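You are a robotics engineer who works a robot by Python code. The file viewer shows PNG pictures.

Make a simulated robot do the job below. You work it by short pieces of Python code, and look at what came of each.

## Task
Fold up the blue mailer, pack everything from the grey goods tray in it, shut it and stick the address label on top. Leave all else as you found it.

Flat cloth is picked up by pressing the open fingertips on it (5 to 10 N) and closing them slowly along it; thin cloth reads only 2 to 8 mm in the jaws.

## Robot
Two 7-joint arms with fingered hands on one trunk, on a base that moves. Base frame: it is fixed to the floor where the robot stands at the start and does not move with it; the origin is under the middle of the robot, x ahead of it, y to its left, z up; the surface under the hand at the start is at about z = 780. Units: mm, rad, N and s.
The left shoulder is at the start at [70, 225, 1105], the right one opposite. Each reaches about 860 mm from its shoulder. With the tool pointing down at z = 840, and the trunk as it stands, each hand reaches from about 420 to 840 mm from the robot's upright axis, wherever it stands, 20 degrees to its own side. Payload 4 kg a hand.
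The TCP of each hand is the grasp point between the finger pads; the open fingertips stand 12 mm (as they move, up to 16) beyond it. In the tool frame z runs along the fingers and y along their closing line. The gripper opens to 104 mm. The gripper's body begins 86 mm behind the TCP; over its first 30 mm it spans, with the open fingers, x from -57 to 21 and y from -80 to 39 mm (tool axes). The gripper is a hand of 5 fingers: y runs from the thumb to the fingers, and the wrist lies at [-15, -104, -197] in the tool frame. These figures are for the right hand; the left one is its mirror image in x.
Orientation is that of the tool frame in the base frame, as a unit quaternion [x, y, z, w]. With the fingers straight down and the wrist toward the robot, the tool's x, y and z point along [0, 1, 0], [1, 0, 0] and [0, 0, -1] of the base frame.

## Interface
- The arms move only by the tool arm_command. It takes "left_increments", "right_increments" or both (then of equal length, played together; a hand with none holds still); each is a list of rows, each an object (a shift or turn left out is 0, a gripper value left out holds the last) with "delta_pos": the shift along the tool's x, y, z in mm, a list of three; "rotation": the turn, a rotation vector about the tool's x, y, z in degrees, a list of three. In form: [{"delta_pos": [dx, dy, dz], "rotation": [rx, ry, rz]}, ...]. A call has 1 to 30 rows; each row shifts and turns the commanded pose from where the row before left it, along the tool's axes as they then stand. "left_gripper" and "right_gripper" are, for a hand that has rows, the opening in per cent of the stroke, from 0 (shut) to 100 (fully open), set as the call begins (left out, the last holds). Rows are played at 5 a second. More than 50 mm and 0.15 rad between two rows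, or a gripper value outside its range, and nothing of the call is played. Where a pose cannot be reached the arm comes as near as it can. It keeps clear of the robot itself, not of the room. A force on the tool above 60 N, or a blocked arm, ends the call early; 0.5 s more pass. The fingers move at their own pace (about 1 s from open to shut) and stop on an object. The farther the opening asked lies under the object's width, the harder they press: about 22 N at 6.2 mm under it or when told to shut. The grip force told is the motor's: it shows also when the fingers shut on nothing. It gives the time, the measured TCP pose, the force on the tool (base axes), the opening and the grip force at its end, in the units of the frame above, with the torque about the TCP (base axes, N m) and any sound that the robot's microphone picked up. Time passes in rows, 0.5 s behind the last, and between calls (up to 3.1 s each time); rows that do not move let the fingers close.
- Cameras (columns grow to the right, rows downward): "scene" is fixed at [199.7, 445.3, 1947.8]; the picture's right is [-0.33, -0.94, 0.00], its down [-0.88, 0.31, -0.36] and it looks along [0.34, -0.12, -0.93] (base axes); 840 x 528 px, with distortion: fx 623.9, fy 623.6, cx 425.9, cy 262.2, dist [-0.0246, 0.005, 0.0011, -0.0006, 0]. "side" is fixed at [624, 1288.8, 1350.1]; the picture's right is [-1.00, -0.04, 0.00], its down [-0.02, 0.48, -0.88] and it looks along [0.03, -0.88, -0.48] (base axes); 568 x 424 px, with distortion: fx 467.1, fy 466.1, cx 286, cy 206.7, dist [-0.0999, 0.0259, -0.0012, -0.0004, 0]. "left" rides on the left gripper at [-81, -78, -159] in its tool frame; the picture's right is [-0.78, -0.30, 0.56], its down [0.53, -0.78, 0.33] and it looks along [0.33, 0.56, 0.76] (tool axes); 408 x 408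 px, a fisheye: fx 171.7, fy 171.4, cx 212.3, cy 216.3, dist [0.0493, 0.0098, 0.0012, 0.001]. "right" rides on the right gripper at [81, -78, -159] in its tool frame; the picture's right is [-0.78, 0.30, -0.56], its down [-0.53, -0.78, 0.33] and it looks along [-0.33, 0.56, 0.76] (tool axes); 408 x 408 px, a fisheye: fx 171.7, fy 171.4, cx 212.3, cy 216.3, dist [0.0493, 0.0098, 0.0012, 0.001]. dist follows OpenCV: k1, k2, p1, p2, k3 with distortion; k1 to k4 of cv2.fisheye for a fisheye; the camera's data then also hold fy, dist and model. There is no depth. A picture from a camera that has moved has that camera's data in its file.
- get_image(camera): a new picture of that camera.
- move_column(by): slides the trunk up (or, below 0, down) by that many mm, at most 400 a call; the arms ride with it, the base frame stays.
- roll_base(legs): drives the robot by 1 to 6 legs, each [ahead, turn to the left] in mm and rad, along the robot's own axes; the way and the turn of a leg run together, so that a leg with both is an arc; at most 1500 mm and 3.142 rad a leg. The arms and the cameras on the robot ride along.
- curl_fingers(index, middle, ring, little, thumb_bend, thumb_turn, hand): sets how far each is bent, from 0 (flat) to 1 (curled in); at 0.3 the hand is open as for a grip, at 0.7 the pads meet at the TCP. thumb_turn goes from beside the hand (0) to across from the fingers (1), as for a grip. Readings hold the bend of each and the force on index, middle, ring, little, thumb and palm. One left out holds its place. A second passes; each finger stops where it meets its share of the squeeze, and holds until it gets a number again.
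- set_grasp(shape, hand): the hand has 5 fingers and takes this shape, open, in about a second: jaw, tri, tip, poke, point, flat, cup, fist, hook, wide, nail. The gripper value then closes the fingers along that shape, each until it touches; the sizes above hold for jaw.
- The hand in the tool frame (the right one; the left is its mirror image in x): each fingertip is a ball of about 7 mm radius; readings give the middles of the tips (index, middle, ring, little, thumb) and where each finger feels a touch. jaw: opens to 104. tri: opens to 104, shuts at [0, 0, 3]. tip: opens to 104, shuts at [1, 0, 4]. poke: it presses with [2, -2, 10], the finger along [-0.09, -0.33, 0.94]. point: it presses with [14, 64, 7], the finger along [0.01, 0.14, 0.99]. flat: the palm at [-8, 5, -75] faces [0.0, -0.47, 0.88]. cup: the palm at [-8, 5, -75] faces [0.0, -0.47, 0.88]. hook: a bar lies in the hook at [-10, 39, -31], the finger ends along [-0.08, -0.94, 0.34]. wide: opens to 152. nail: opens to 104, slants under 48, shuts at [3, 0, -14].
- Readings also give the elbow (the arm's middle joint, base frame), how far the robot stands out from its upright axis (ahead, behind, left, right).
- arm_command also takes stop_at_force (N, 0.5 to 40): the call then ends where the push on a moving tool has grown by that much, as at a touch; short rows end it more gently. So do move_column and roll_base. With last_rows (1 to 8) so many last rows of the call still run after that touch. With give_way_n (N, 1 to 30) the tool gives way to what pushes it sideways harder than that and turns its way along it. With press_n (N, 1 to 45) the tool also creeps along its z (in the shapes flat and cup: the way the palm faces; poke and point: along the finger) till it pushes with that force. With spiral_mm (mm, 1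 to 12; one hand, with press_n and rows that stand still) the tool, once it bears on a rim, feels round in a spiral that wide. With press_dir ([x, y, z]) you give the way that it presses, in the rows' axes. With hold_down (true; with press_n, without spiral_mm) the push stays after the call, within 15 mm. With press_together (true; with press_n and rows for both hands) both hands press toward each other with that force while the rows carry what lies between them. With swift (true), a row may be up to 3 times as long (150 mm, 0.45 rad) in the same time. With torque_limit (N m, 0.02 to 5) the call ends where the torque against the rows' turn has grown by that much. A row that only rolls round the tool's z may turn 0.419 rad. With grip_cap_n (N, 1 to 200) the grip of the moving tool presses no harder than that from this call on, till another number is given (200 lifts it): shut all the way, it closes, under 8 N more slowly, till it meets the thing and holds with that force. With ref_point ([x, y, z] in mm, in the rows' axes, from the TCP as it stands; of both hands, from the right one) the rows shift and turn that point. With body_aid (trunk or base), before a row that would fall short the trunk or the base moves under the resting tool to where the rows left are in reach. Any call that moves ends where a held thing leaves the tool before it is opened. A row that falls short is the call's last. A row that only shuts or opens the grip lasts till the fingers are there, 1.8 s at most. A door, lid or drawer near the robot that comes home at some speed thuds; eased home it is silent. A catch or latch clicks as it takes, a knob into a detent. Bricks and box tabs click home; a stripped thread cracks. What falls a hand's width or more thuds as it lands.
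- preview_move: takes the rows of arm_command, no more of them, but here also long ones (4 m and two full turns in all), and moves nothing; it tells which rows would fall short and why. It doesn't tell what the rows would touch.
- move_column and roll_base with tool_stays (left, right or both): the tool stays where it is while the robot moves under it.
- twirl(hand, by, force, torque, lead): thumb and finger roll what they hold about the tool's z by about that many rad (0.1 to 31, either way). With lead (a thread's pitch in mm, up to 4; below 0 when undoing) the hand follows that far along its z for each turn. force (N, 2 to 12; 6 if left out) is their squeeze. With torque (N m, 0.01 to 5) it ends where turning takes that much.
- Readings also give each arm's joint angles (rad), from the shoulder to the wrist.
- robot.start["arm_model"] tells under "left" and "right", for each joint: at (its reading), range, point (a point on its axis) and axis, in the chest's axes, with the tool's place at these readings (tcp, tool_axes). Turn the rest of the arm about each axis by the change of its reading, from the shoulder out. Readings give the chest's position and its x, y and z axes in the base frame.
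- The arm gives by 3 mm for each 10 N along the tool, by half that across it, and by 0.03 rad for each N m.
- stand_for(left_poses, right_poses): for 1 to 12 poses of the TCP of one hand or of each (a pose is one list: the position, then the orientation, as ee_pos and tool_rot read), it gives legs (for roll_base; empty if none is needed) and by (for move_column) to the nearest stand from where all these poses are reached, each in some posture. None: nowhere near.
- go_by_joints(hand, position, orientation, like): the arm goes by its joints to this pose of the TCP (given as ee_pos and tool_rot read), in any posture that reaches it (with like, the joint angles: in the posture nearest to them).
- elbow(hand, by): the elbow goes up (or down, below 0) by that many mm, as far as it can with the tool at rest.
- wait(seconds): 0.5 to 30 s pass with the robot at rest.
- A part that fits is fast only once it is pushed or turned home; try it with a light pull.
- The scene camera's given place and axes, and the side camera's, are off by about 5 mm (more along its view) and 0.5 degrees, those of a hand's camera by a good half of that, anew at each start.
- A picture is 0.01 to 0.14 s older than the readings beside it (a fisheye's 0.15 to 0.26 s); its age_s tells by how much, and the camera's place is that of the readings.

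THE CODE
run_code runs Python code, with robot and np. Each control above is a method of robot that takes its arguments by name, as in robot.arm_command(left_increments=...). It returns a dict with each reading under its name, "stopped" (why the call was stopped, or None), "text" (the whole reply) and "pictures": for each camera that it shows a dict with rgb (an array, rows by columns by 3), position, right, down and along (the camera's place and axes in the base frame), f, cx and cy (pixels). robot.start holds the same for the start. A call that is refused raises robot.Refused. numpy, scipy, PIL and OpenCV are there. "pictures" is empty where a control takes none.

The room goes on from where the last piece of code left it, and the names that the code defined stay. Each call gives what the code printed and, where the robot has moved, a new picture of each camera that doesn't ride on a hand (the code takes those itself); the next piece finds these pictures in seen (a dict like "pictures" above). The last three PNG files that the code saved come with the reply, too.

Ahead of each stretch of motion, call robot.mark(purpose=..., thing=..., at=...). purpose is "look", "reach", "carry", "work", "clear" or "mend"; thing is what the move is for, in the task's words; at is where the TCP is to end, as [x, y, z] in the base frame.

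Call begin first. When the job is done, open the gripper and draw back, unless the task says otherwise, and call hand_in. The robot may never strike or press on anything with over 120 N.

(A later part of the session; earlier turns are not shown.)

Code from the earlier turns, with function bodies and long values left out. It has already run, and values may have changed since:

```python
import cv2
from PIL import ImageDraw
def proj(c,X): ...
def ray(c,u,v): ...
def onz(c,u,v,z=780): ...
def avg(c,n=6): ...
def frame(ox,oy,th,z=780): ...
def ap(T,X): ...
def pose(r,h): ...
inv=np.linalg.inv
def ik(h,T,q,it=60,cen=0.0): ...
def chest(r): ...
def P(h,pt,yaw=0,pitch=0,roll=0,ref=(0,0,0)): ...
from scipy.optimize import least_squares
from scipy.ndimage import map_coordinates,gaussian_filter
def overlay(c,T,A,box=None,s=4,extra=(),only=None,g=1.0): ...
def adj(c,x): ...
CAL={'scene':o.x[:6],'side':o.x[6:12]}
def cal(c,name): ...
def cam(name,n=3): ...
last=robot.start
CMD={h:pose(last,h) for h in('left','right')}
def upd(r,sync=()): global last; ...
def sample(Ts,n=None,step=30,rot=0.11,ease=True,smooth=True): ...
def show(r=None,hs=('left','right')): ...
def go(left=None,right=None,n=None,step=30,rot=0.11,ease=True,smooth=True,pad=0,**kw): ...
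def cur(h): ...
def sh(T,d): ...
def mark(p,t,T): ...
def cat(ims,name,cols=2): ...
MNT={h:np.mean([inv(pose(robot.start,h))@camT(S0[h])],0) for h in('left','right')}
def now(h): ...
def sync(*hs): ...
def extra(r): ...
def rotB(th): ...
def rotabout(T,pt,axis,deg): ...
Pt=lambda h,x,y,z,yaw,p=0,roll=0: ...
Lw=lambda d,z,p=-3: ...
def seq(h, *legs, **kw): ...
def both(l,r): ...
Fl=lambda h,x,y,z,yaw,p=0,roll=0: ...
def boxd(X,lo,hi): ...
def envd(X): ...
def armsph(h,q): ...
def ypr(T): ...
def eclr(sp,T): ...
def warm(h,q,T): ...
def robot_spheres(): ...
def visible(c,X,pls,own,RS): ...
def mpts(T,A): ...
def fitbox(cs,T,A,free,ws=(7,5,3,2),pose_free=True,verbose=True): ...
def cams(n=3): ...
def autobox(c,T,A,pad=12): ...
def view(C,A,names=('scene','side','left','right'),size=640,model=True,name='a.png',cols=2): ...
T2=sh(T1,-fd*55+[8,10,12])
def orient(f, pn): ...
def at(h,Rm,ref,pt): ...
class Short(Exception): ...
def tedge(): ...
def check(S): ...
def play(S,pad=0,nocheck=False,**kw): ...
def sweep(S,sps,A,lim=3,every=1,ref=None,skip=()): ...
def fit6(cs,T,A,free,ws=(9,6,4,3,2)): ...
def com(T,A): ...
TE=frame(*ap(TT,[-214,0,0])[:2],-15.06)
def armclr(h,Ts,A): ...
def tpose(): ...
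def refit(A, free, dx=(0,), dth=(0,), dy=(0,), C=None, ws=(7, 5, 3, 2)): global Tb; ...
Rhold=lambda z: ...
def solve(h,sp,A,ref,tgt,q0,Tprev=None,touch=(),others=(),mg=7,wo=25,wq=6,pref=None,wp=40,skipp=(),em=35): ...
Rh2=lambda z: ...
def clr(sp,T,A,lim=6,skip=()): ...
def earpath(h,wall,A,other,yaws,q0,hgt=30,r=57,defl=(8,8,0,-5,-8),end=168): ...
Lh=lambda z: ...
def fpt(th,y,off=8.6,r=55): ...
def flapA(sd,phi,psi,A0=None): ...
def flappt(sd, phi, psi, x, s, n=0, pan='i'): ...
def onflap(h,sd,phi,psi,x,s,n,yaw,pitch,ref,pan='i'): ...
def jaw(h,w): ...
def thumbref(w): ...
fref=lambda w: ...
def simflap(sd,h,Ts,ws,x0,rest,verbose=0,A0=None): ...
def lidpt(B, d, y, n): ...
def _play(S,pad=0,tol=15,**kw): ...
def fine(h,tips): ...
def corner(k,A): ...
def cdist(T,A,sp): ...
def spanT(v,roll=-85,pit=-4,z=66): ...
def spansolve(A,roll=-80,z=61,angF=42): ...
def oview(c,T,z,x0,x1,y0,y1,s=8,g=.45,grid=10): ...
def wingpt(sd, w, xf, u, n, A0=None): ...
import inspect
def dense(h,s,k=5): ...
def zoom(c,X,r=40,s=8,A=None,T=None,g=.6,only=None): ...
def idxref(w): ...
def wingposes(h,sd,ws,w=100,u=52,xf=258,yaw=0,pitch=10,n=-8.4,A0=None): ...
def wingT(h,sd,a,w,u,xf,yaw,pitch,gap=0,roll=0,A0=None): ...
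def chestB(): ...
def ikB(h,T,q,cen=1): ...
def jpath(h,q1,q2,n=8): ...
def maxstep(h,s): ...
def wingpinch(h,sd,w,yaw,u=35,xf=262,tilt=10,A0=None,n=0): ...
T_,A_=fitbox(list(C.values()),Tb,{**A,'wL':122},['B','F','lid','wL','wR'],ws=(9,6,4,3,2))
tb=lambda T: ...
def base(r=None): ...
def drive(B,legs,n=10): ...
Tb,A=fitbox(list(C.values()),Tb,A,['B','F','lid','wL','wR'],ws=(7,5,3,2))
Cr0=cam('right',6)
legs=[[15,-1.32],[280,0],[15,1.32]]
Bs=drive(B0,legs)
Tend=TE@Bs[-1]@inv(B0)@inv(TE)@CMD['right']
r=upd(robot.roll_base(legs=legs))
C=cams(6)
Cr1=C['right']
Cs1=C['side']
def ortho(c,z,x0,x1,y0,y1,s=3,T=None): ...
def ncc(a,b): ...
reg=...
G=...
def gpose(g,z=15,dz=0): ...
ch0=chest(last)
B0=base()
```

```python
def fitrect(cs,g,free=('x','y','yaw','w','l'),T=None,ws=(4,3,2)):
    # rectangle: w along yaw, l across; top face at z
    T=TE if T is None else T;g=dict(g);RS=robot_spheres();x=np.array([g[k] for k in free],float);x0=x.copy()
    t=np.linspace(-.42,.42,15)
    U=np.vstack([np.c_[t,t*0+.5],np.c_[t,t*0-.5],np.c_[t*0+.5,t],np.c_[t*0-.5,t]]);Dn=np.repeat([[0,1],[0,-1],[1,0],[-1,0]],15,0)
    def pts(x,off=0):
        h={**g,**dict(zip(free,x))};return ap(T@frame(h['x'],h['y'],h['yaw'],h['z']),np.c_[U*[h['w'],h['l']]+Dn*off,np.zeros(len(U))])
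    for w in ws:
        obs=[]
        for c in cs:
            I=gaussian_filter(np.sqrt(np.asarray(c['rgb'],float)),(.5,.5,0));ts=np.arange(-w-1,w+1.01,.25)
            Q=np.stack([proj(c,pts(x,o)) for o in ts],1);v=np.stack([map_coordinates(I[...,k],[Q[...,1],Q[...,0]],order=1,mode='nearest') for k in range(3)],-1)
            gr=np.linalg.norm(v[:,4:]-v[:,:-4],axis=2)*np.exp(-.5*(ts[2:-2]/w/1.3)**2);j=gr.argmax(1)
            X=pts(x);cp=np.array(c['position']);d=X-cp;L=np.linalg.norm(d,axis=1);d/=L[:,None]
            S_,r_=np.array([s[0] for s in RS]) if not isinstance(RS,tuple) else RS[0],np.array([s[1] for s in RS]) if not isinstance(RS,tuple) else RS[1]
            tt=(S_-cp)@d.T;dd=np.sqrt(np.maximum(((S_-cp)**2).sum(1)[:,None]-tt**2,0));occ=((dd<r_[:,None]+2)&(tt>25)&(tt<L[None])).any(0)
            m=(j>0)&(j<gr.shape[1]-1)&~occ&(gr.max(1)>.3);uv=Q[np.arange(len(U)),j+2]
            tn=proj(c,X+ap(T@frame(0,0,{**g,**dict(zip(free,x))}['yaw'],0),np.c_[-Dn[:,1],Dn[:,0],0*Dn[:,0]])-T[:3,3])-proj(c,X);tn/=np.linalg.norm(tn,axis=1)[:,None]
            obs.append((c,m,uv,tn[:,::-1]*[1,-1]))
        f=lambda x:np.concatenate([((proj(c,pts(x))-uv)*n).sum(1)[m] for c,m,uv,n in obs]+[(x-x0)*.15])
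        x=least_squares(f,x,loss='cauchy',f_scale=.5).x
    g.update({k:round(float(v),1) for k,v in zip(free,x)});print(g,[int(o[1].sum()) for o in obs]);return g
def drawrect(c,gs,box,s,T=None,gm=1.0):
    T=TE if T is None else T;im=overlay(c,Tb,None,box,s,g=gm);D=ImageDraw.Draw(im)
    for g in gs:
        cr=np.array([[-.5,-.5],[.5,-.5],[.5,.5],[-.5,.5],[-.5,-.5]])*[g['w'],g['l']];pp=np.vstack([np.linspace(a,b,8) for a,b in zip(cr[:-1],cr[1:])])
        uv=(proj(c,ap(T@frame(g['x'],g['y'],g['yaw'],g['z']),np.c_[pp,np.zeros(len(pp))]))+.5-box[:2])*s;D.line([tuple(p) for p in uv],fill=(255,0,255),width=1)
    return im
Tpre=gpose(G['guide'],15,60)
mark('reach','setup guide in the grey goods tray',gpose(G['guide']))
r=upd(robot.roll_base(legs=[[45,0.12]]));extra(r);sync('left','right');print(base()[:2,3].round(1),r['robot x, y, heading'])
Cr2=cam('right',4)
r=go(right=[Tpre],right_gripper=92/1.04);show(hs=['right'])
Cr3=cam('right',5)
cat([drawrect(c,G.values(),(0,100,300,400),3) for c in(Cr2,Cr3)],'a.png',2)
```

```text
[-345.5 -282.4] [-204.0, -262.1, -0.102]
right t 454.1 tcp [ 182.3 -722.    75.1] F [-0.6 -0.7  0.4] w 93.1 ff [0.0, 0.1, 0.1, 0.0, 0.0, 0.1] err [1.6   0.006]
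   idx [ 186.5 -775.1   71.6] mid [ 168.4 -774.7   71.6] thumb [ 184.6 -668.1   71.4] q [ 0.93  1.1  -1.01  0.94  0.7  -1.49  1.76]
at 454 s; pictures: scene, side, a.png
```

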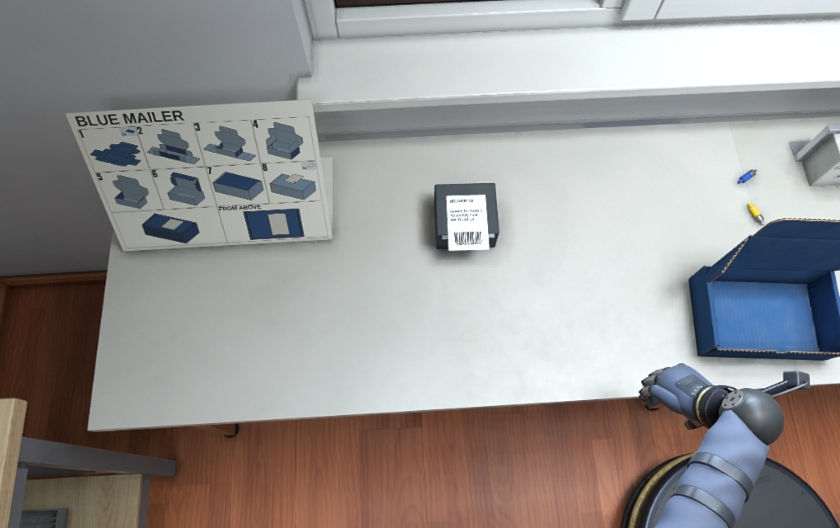

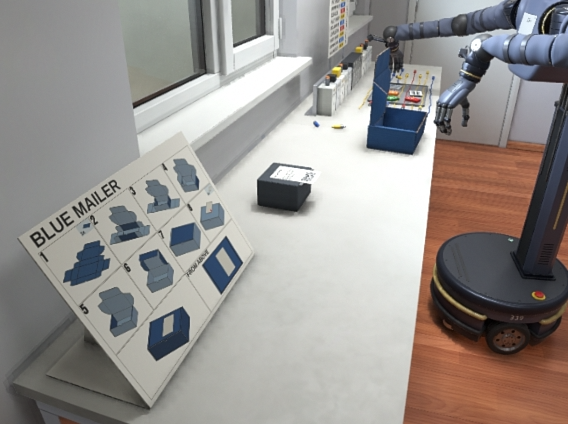

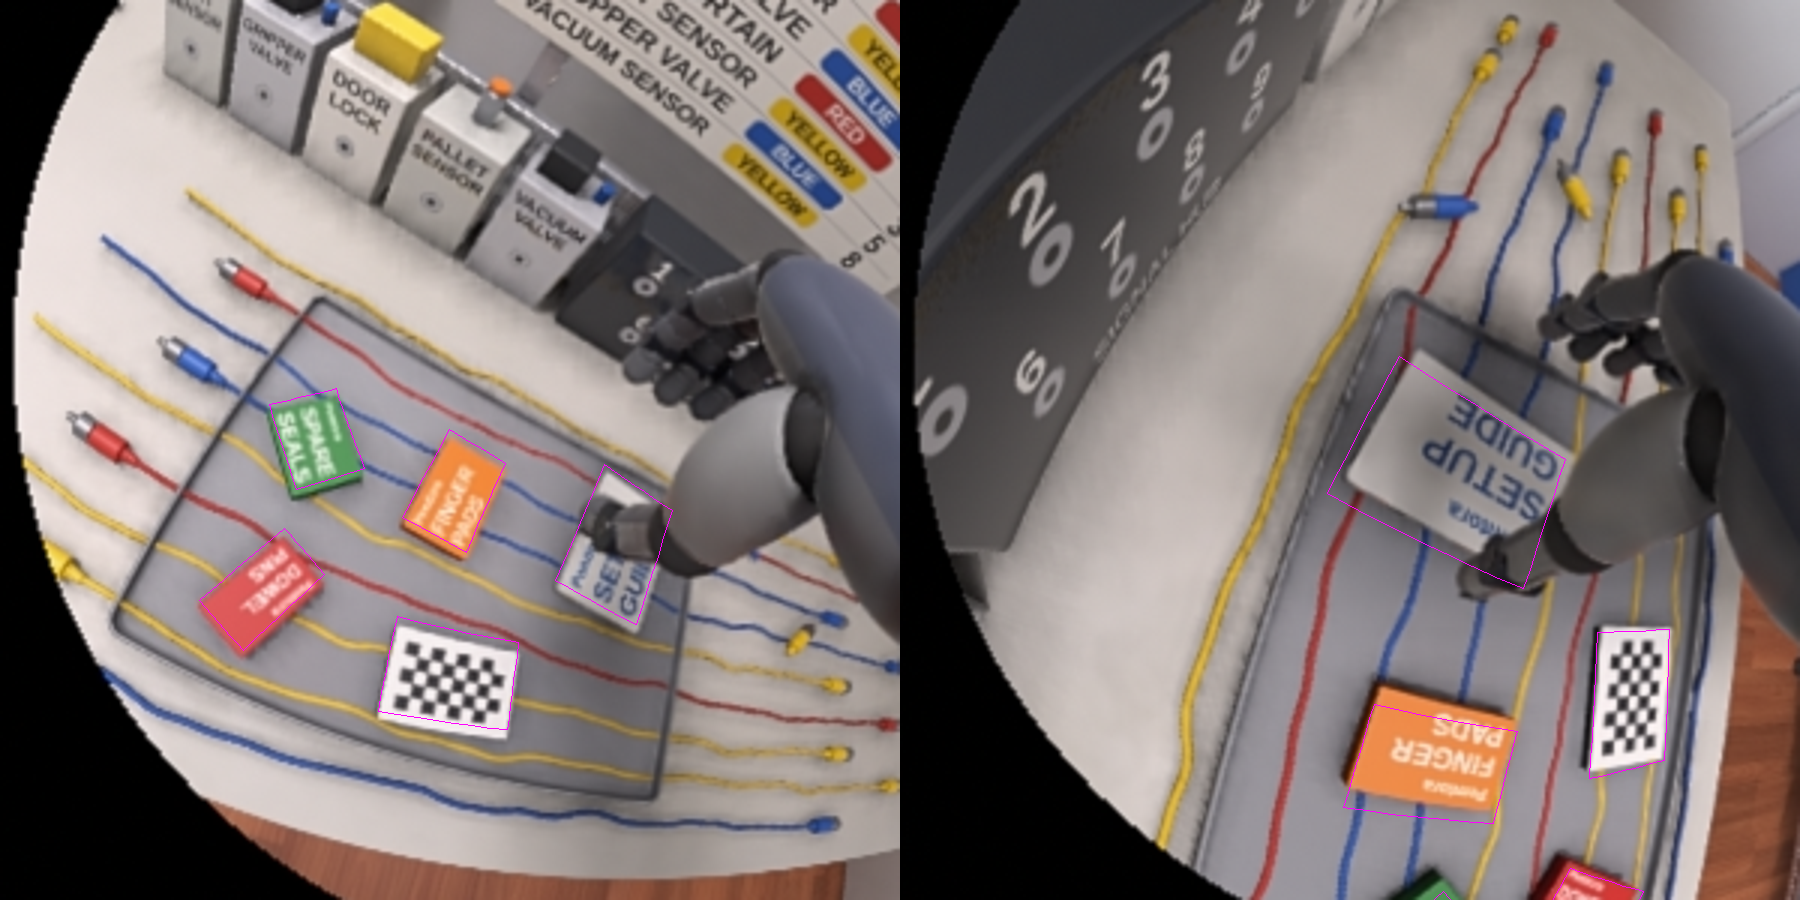

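```python
g=fitrect([Cr3],{**G['guide'],'x':229,'y':-900},ws=(7,5,3,2))
gs=[g]+[fitrect([Cr3],{**G[k],'x':G[k]['x']-2,'y':G[k]['y']-5},ws=(6,4,3,2)) for k in('orange','plate')]
for k in G: fitrect([Cr2],{**G[k],'x':G[k]['x']-4},ws=(6,4,3,2))
im=drawrect(Cr3,gs,(110,180,290,400),6);D=ImageDraw.Draw(im)
for X in ap(pose(last,'right'),last['right_fingertips']):
    u,v=(proj(Cr3,X)+.5-(110,180))*6;rr=7/np.linalg.norm(X-Cr3['position'])*172*6;D.ellipse([u-rr,v-rr,u+rr,v+rr],outline='yellow')
im.save('a.png')
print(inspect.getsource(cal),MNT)
```

```text
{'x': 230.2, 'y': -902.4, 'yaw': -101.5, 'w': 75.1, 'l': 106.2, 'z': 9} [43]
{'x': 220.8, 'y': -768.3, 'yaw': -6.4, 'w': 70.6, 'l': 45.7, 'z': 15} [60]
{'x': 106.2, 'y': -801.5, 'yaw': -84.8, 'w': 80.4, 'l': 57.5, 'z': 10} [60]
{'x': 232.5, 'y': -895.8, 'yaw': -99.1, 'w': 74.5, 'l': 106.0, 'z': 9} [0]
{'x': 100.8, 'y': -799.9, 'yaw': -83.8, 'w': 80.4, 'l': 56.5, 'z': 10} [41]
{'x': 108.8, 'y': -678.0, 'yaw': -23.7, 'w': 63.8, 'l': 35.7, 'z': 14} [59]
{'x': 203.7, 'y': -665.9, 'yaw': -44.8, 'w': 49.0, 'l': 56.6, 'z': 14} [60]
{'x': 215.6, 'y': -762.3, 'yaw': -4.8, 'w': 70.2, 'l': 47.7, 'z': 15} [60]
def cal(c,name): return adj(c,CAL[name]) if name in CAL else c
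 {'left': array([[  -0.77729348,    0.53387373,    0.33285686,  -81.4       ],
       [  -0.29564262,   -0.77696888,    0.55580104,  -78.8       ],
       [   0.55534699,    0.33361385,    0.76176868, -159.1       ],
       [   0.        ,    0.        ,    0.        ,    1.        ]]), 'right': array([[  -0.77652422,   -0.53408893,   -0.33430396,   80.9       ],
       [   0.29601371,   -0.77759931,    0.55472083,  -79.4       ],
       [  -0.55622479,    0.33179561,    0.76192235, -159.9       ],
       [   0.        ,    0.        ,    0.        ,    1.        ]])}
at 454 s; pictures: a.png
```

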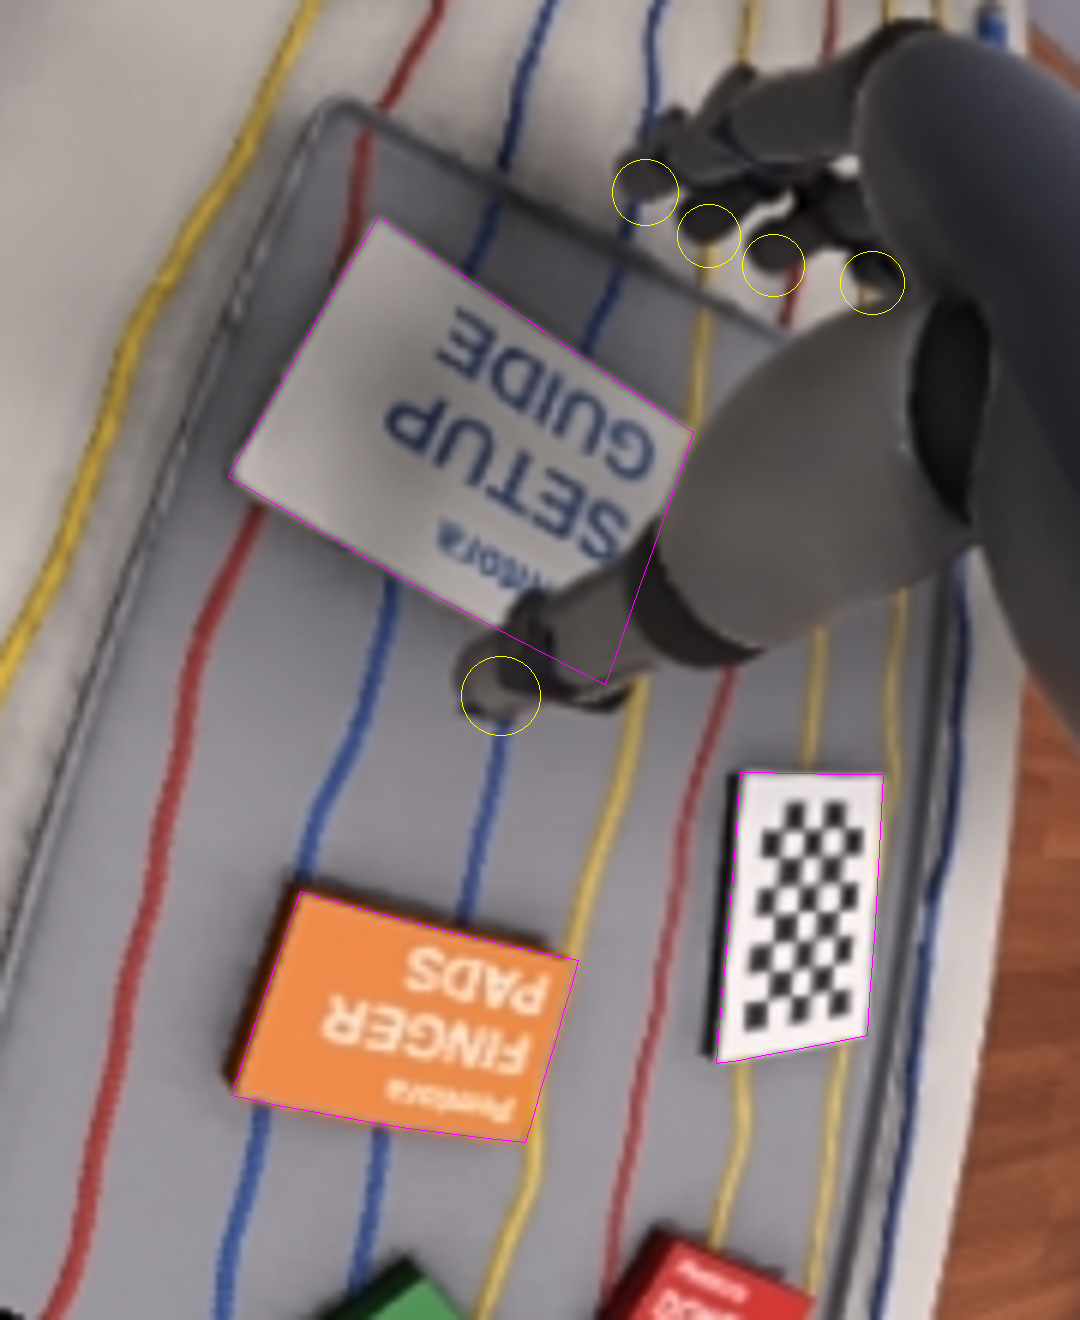

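```python
G['guide'].update(x=228,y=-902.5,yaw=-100.5,w=75)
def tshow(h='right'):
    T=inv(TE)@pose(last,h);print(h,'table',T[:3,3].round(1),ypr(T),'tips z',ap(T,last[h+'_fingertips'])[:,2].round(1),'w',last[h+'_width'],'ff',last[h+'_finger forces'],'F',last[h+'_ft_force'])
def touchdown(T,h='right',f=2.5):
    # straight down until the fingertips meet the surface
    return go(**{h:[sh(T,(0,0,-7))]},n=3,ease=False,stop_at_force=f)
Tg=gpose(G['guide'],15)
mark('reach','setup guide',Tg)
r=go(right=[sh(Tg,(0,0,25)),sh(Tg,(0,0,6))],n=6);tshow()
r=go(right=[sh(Tg,(0,0,4))],n=3,press_n=3);tshow()
r=go(right=[cur('right')],n=5,press_n=3,right_gripper=0,grip_cap_n=10);tshow()
c=cam('right',3);drawrect(c,[G['guide']],(90,150,290,380),4.5).save('a.png')
```

```text
right table [ 230.2 -902.9   21.1] [-100.    1.    0.] tips z [17.7 17.6 21.5 38.  17.3] w 93.1 ff [0.0, 0.1, 0.1, 0.1, 0.0, 0.0] F [-0.1, -1.0, -1.0]
  | right_touch: [-, [-6.9, 54.9, 11.6], -, -, -]
right table [ 231.  -903.2   15.1] [-100.    1.    0.] tips z [11.7 11.6 15.5 32.  11.3] w 93.1 ff [0.0, 0.6, 0.0, 0.0, 0.1, 0.1] F [-0.2, -0.3, 1.0]
  | left_mean force: [-0.09, -0.18, -0.08]
  | right_mean force: [0.07, 0.07, 3.26]
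  | right_touch: [[6.1, 35.4, 4.0], [-10.5, 39.1, 8.2], [-27.2, 34.3, 3.5], -, [1.5, -42.0, 4.7]]
right table [ 232.2 -902.9   15.5] [-100.    1.    0.] tips z [11.3 12.6 16.7 27.4 12.1] w 67.4 ff [5.6, 5.0, 0.7, 0.1, 11.6, 0.1] F [1.0, 0.8, 5.0]
at 458 s; pictures: scene, side, a.png
```

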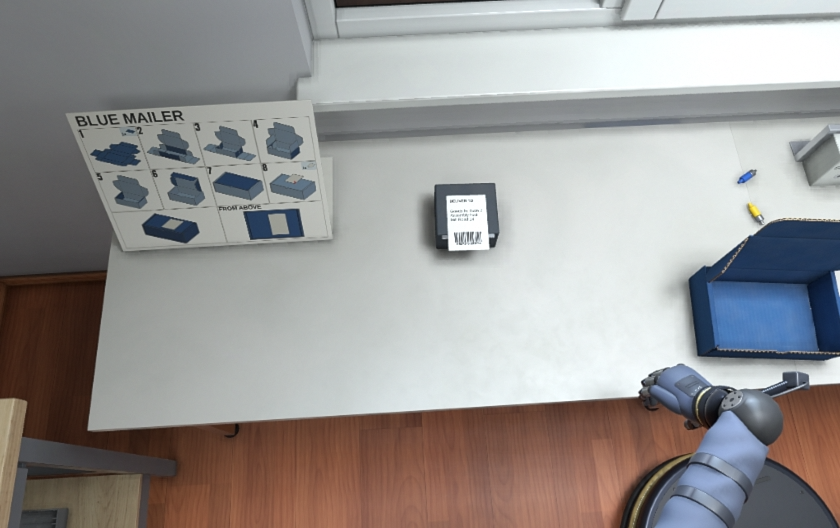

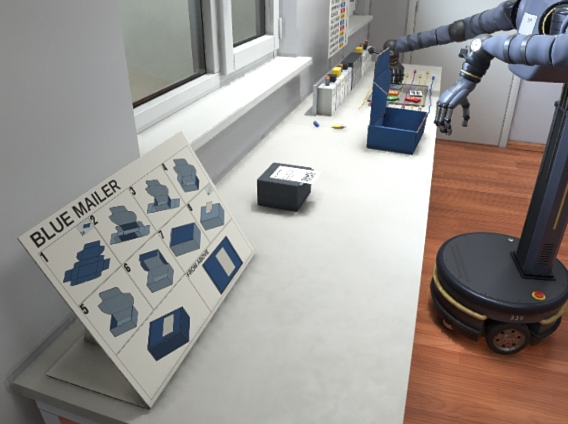

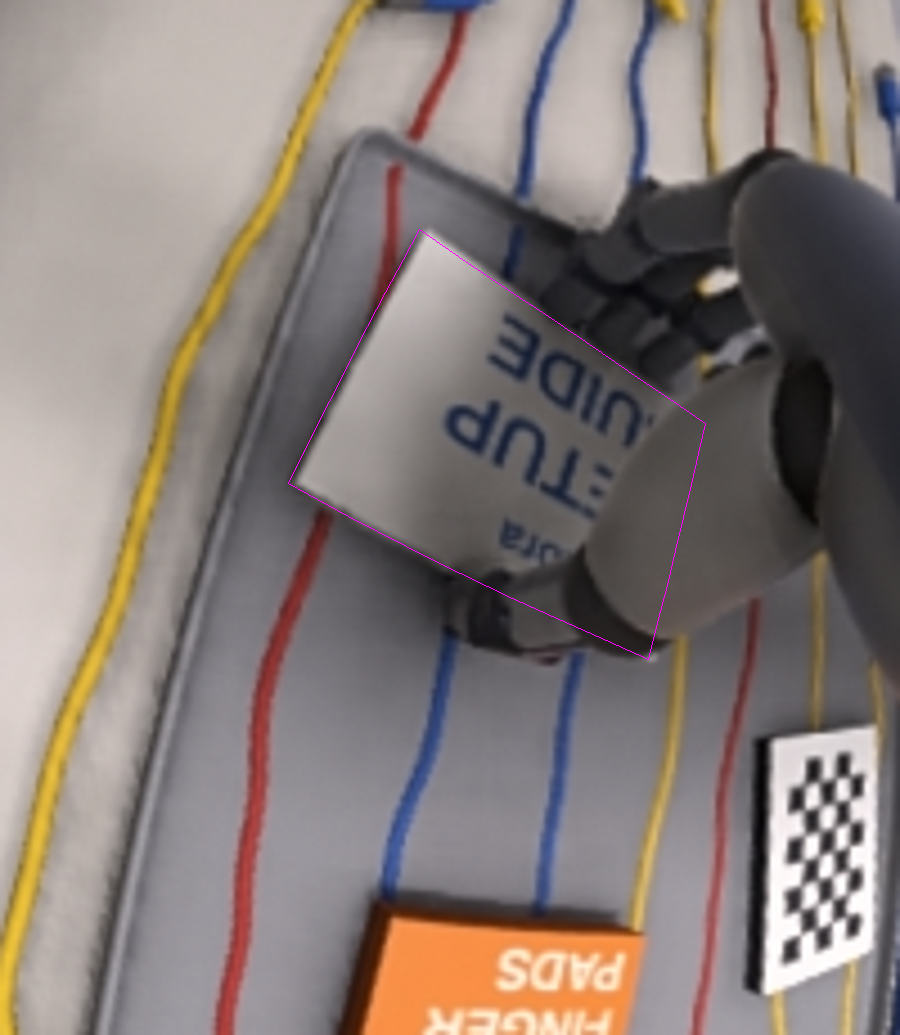

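```python
def carry_path(T0,Tover):
    p=T0[:3,3];y0=ypr(T0)[0];y1=ypr(Tover)[0];e=Tover[:3,3]
    return [P('right',(p[0]*.85-5,p[1]+45,95),y0+(y1-y0)*.12,1),P('right',((p[0]-30)/2-10,(p[1]-190)/2,135),y0+(y1-y0)*.55,1),P('right',(-28,-190,135),y0+(y1-y0)*.93,1),Tover]
T0=cur('right');Tover=P('right',(-6,-38,118),0,1)
s=seq('right',([sh(T0,(0,0,30))],4),ease=False);s+=sample([s[-1]]+[Tb@x for x in carry_path(T0,Tover)],25)
print(maxstep('right',s),[c for c in (clr(jaw('right',75),inv(Tb)@T,A,14) for T in s) if c])
mark('carry','setup guide into the blue mailer',P('right',(0,-38,15)))
r=play({'right':s});show(hs=['right'])
C=cams(3)
T_,A_=fitbox([C['right']],Tb,A,['B','F','lid','wL','wR']);print((inv(Tb)@T_)[:2,3],ypr(inv(Tb)@T_@P('right',(0,0,0))))
T2,A2=fitbox([C['scene'],C['side']],Tb,A,['B','F','lid','wL','wR']);print((inv(Tb)@T2)[:2,3])
view(C,A,size=700)
```

```text
[47.763  0.13 ] [{'mid1/lid': 12.4, 'mid2/lid': 12.9}]
STOPPED: stopped in row 26 (right hand): the held thing left the tool; the commanded pose is now the measured one
left t 463.9 tcp [-196.7  224.2  150.8] F [-0.6  0.3 -0.2] w 38.6 ff [0.0, 0.0, 0.0, 0.0, 0.1, 0.0] err [4.727e+00 3.000e-03]
   idx [-172.2  230.   138.3] mid [-180.4  245.3  138.1] thumb [-221.3  210.7  156.6] q [ 1.48  1.48 -1.69  2.38  1.11 -1.3   1.18]
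right t 463.9 tcp [ -31.8 -128.2  128.1] F [-0.5 -0.5 -0.4] w 32.1 ff [0.0, 0.1, 0.0, 0.1, 0.0, 0.0] err [0. 0.]
   idx [ -10.9 -122.9  124.8] mid [  -7.1 -140.   125.1] thumb [ -55.7 -126.3  124.6] q [ 0.98  0.46 -1.35  2.2   0.43 -2.    1.72]
Traceback (most recent call last):
  File "code189", line 8, in <module>
    r=play({'right':s});show(hs=['right'])
  File "code44", line 11, in play
    return _play(S,pad,**kw)
  File "code98", line 13, in _play
    if reach or off or(r['stopped'] and 'stop_at_force' not in kw):show(r);raise Short(r['stopped'] or 'fell short')
                                                                           ^^^^^^^^^^^^^^^^^^^^^^^^^^^^^^^^^^^^^^^^^
Short: stopped in row 26 (right hand): the held thing left the tool; the commanded pose is now the measured one
at 464 s; pictures: scene, side
```

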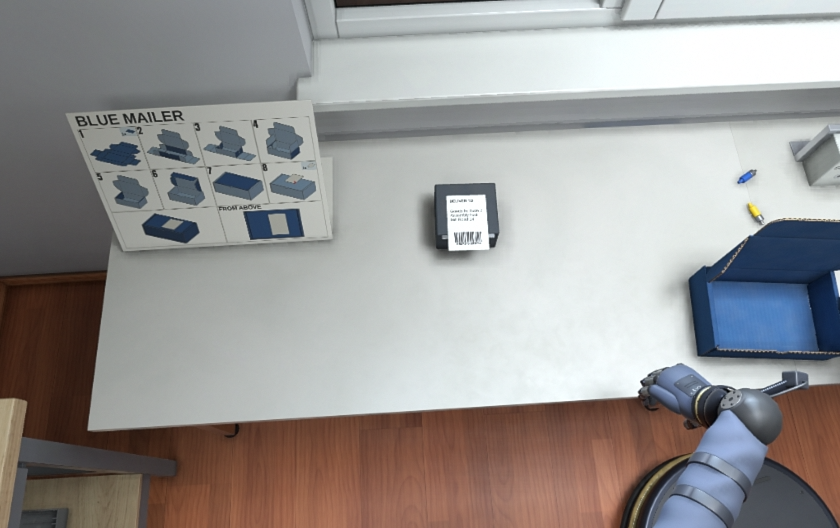

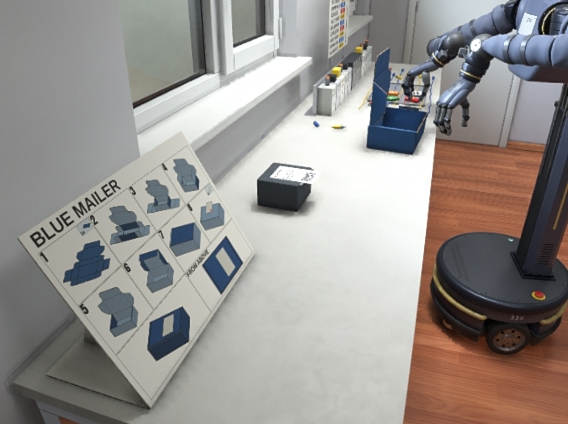

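```python
print(last['text'][:600])
C=cams(3)
cat([overlay(C['right'],Tb,None,(0,0,408,408),2.2,g=.9),overlay(C['left'],Tb,None,(0,0,408,408),2.2,g=.9),overlay(C['side'],Tb,None,(350,40,480,170),6,g=1.1)],'a.png',2)
```

```text
time: 463.9
left_ee_pos: [188.6, 13.2, 930.8]
left_tool_rot: [0.66, 0.735, -0.118, -0.105]
left_ft_force: [-0.5, 0.5, -0.2]
left_wrist_torque: [0.02, -0.03, -0.04]
left_width: 38.6
left_finger_force: 0.1
left_shape: jaw
left_bend: [0.54, 0.55, 0.55, 0.55, 0.56, 1.0]
left_finger forces: [0.0, 0.0, 0.0, 0.0, 0.1, 0.0]
left_fingertips: [[-6.0, 27.1, 4.3], [11.3, 26.9, 4.5], [28.0, 27.6, 0.2], [41.7, 29.8, -11.5], [-0.7, -28.5, 3.2]]
left_joint angles: [1.484, 1.48, -1.688, 2.375, 1.114, -1.299, 1.182]
left_elbow: [-29.6, 277.0, 1194.1]
right_ee_pos: [215.3, -374.9, 908.1]
right_tool_rot: [0.841,
at 465 s; pictures: a.png
```

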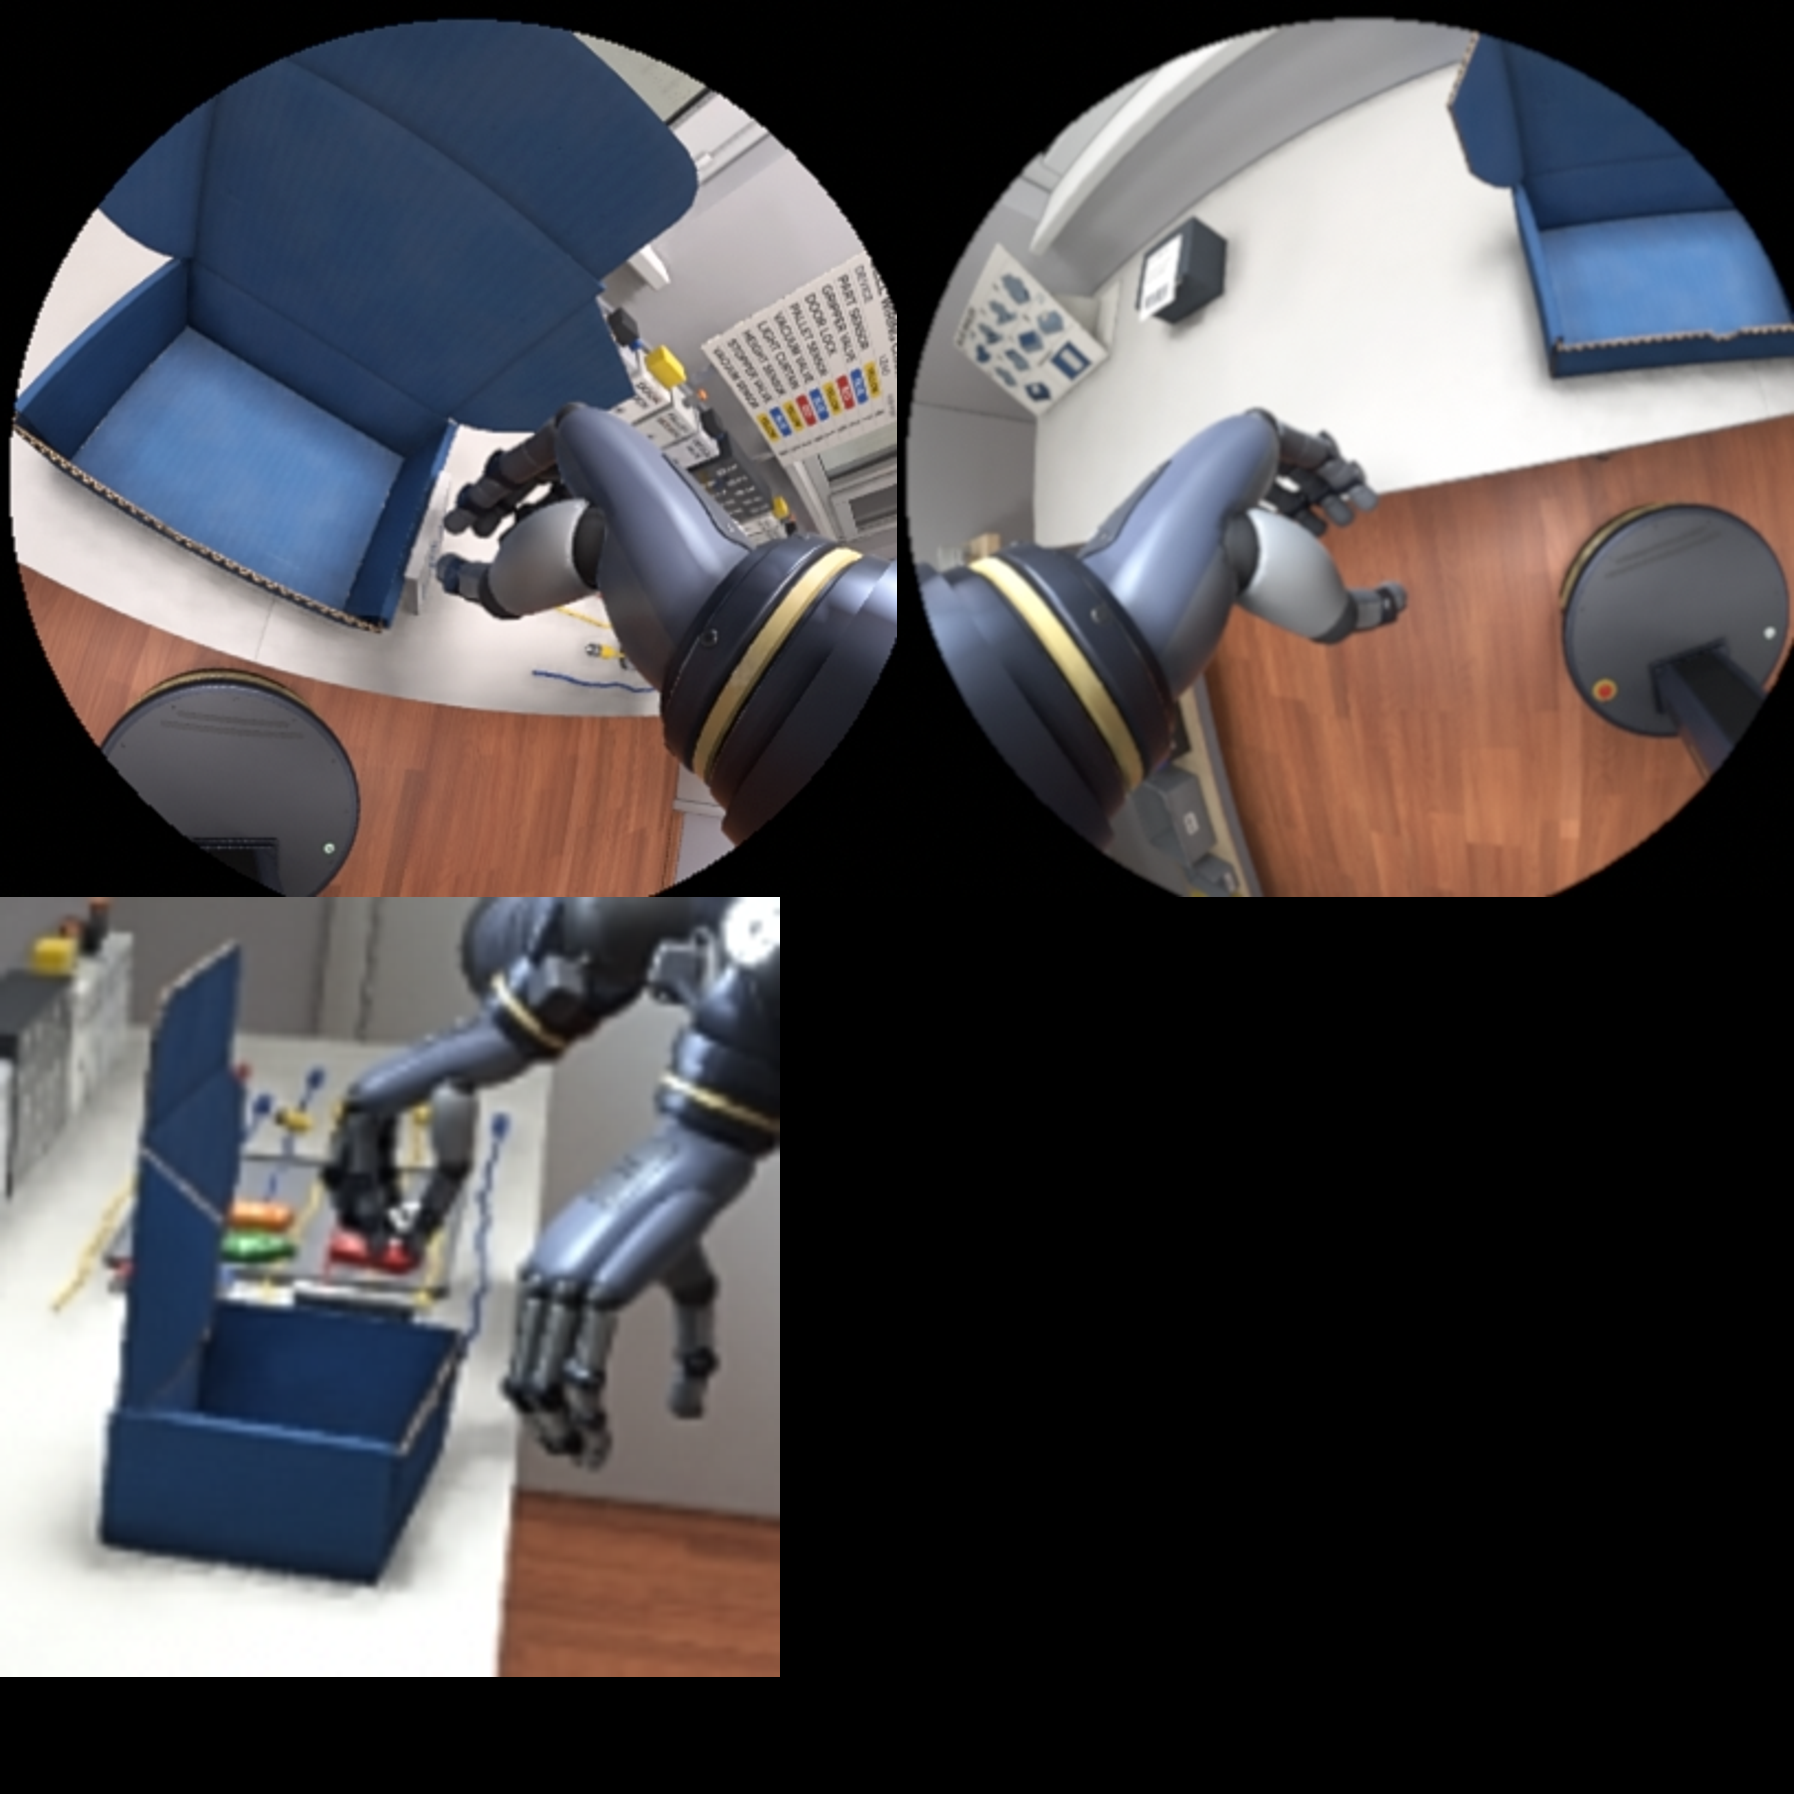

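```python
C=cams(6);Cg=C
T_,A_=fitbox([C['right']],Tb,A,['B','F','lid','wL','wR']);print((inv(Tb)@T_)[:2,3],ypr(inv(Tb)@T_@P('right',(0,0,0))))
T2,A2=fitbox([C['scene'],C['side']],Tb,A,['B','F','lid','wL','wR']);print((inv(Tb)@T2)[:2,3])
print('cam in box',ap(inv(T_),np.array(C['right']['position'])))
cat([overlay(C['right'],T_,None,(160,190,240,300),9,g=.9),overlay(C['side'],Tb,None,(385,90,440,125),14,g=1.0)],'a.png',2)
overlay(C['scene'],Tb,None,(780,260,840,380),8,g=.8).save('b.png')
```

```text
fit [ 300.  -271.3  -21.1] {'B': 95.9, 'lid': -6.1, 'wL': 52.6, 'F': 82.7, 'eFL': 90.0, 'eFR': 85.9, 'eBL': 90.0, 'eBR': 93.1, 'oR': 90.0, 'sR': 90.0, 'iR': 91.0, 'oL': 90.0, 'sL': 90.0, 'iL': 91.0, 'wR': -0.8, 'tuck': 0.5} [282] 0.37
[ 9.82664965 -0.99088471] [ 0. -0.  0.]
fit [ 291.3 -266.9  -21.2] {'B': 91.8, 'lid': -0.6, 'wL': 56.3, 'F': 85.0, 'eFL': 90.0, 'eFR': 85.9, 'eBL': 90.0, 'eBR': 93.1, 'oR': 90.0, 'sR': 90.0, 'iR': 91.0, 'oL': 90.0, 'sL': 90.0, 'iL': 91.0, 'wR': -1.7, 'tuck': 0.5} [272, 325] 0.26
[ 0.1027096  -0.04312831]
cam in box [-116.35266816  -41.19530035  286.7       ]
at 465 s; pictures: a.png, b.png
```

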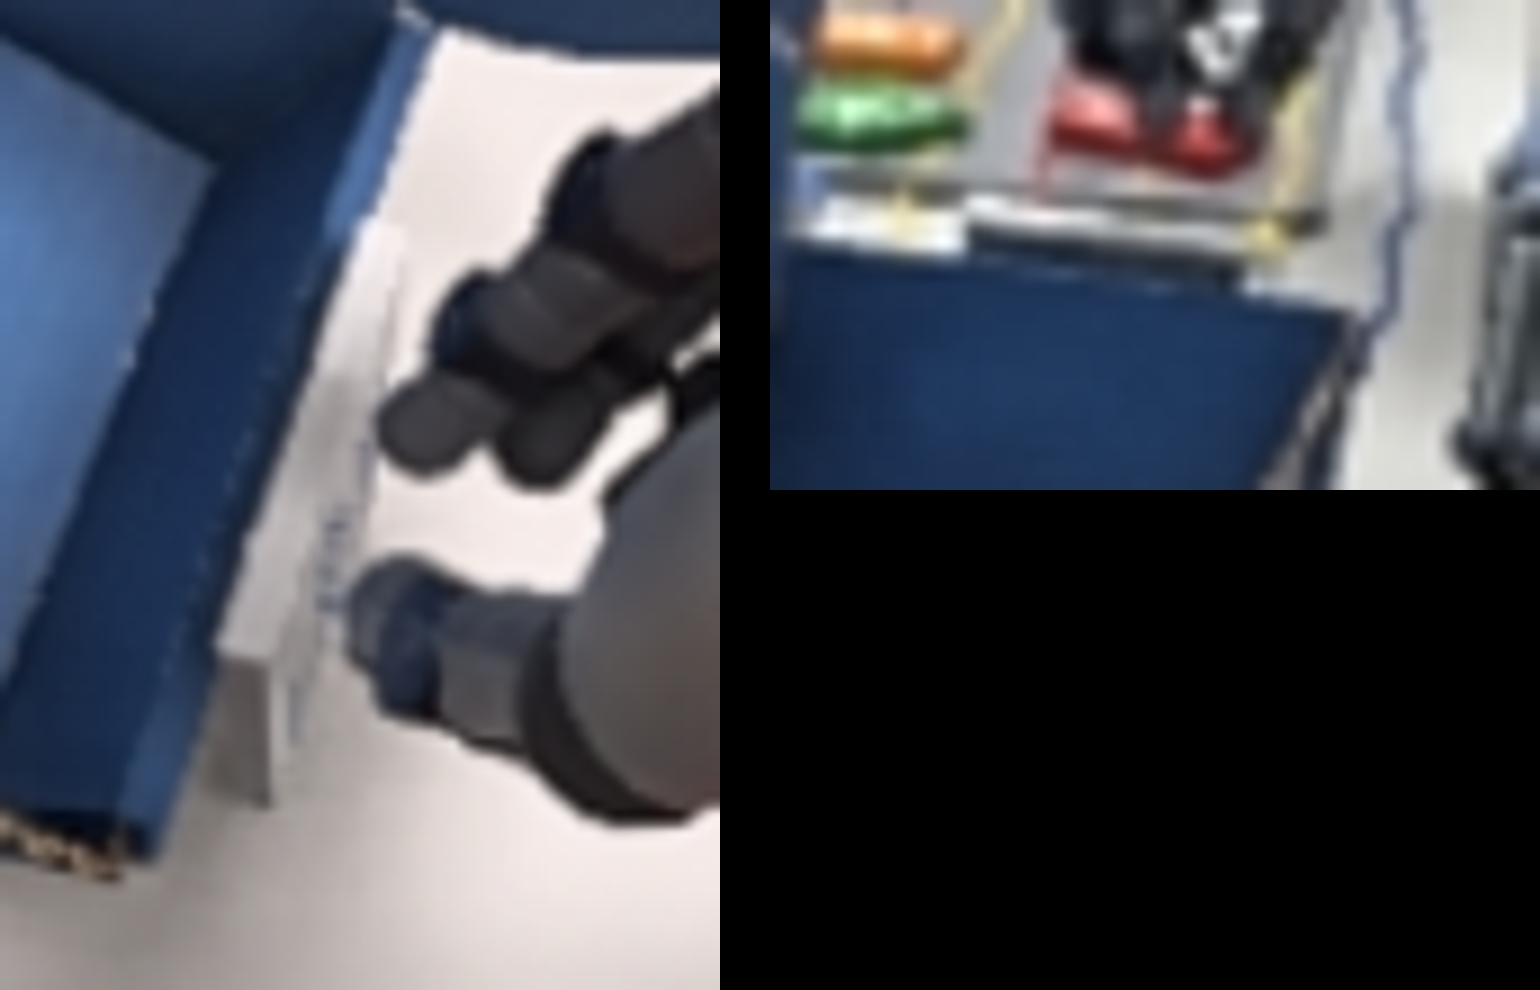

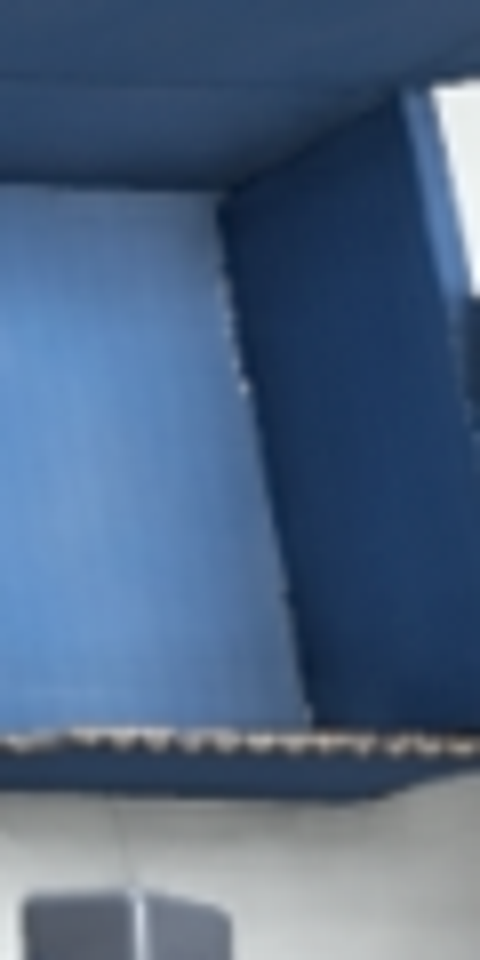

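```python
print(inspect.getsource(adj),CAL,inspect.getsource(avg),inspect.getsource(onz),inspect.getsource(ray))
def corners(g,T=None): return ap((TE if T is None else T)@frame(g['x'],g['y'],g['yaw'],g['z']),np.c_[np.array([[-.5,-.5],[.5,-.5],[.5,.5],[-.5,.5]])*[g['w'],g['l']],np.zeros(4)])
G0={'guide':dict(x=236.5,y=-895.8,yaw=-99.1,w=74.5,l=106,z=9),**{k:G[k] for k in('plate','red','green','orange')}}
OB=[]
for ci,c,ks,dx,dy in((1,Cr1,['guide','plate','red','green','orange'],0,0),(2,Cr2,['plate','red','green','orange'],-4,0),(3,Cr3,['guide','plate','orange'],-2,-5)):
    for k in ks:
        g=fitrect([c],{**G0[k],'x':G0[k]['x']+dx,'y':G0[k]['y']+dy},ws=(4,3,2));OB.append((ci,c,k,proj(c,corners(g))))
```

```text
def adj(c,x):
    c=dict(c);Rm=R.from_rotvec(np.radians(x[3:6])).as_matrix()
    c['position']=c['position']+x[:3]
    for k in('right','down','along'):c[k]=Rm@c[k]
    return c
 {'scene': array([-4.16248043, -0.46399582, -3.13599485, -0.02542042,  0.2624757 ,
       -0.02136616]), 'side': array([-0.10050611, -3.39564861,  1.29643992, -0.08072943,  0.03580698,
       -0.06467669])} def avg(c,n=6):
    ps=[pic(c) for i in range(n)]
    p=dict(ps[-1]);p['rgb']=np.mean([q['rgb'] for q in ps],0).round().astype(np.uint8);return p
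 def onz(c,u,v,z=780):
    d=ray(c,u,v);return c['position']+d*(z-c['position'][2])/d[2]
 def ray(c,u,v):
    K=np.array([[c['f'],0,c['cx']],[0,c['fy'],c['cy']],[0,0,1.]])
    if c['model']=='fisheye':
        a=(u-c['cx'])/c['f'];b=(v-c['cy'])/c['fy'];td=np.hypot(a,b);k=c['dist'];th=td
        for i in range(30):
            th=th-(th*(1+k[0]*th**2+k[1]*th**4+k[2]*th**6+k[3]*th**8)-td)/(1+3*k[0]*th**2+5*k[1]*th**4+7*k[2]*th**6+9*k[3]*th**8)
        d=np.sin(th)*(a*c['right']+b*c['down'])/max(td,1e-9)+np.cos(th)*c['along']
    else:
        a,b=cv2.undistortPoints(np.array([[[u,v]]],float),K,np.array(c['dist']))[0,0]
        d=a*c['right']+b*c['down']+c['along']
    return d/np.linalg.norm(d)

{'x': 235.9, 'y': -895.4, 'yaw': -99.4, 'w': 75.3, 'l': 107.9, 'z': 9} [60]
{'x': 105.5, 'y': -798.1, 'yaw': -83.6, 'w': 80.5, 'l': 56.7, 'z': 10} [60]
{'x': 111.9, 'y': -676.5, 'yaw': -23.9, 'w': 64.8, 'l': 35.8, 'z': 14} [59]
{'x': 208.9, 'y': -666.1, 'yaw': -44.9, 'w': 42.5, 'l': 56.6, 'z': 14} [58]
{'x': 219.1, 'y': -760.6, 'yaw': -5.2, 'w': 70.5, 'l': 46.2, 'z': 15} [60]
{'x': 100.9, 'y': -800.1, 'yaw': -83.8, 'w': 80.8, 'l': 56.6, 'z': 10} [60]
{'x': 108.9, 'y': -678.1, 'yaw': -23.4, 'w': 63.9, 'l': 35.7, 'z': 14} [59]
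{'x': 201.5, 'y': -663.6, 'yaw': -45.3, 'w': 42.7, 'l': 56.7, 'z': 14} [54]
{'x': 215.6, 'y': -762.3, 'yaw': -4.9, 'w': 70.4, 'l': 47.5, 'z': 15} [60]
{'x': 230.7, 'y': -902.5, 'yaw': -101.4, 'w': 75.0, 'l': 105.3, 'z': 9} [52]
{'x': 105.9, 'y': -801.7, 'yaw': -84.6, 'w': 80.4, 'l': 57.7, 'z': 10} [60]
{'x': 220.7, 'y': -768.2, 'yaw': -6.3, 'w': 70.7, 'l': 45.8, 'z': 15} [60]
at 465 s; pictures: none, as the robot has not moved
```

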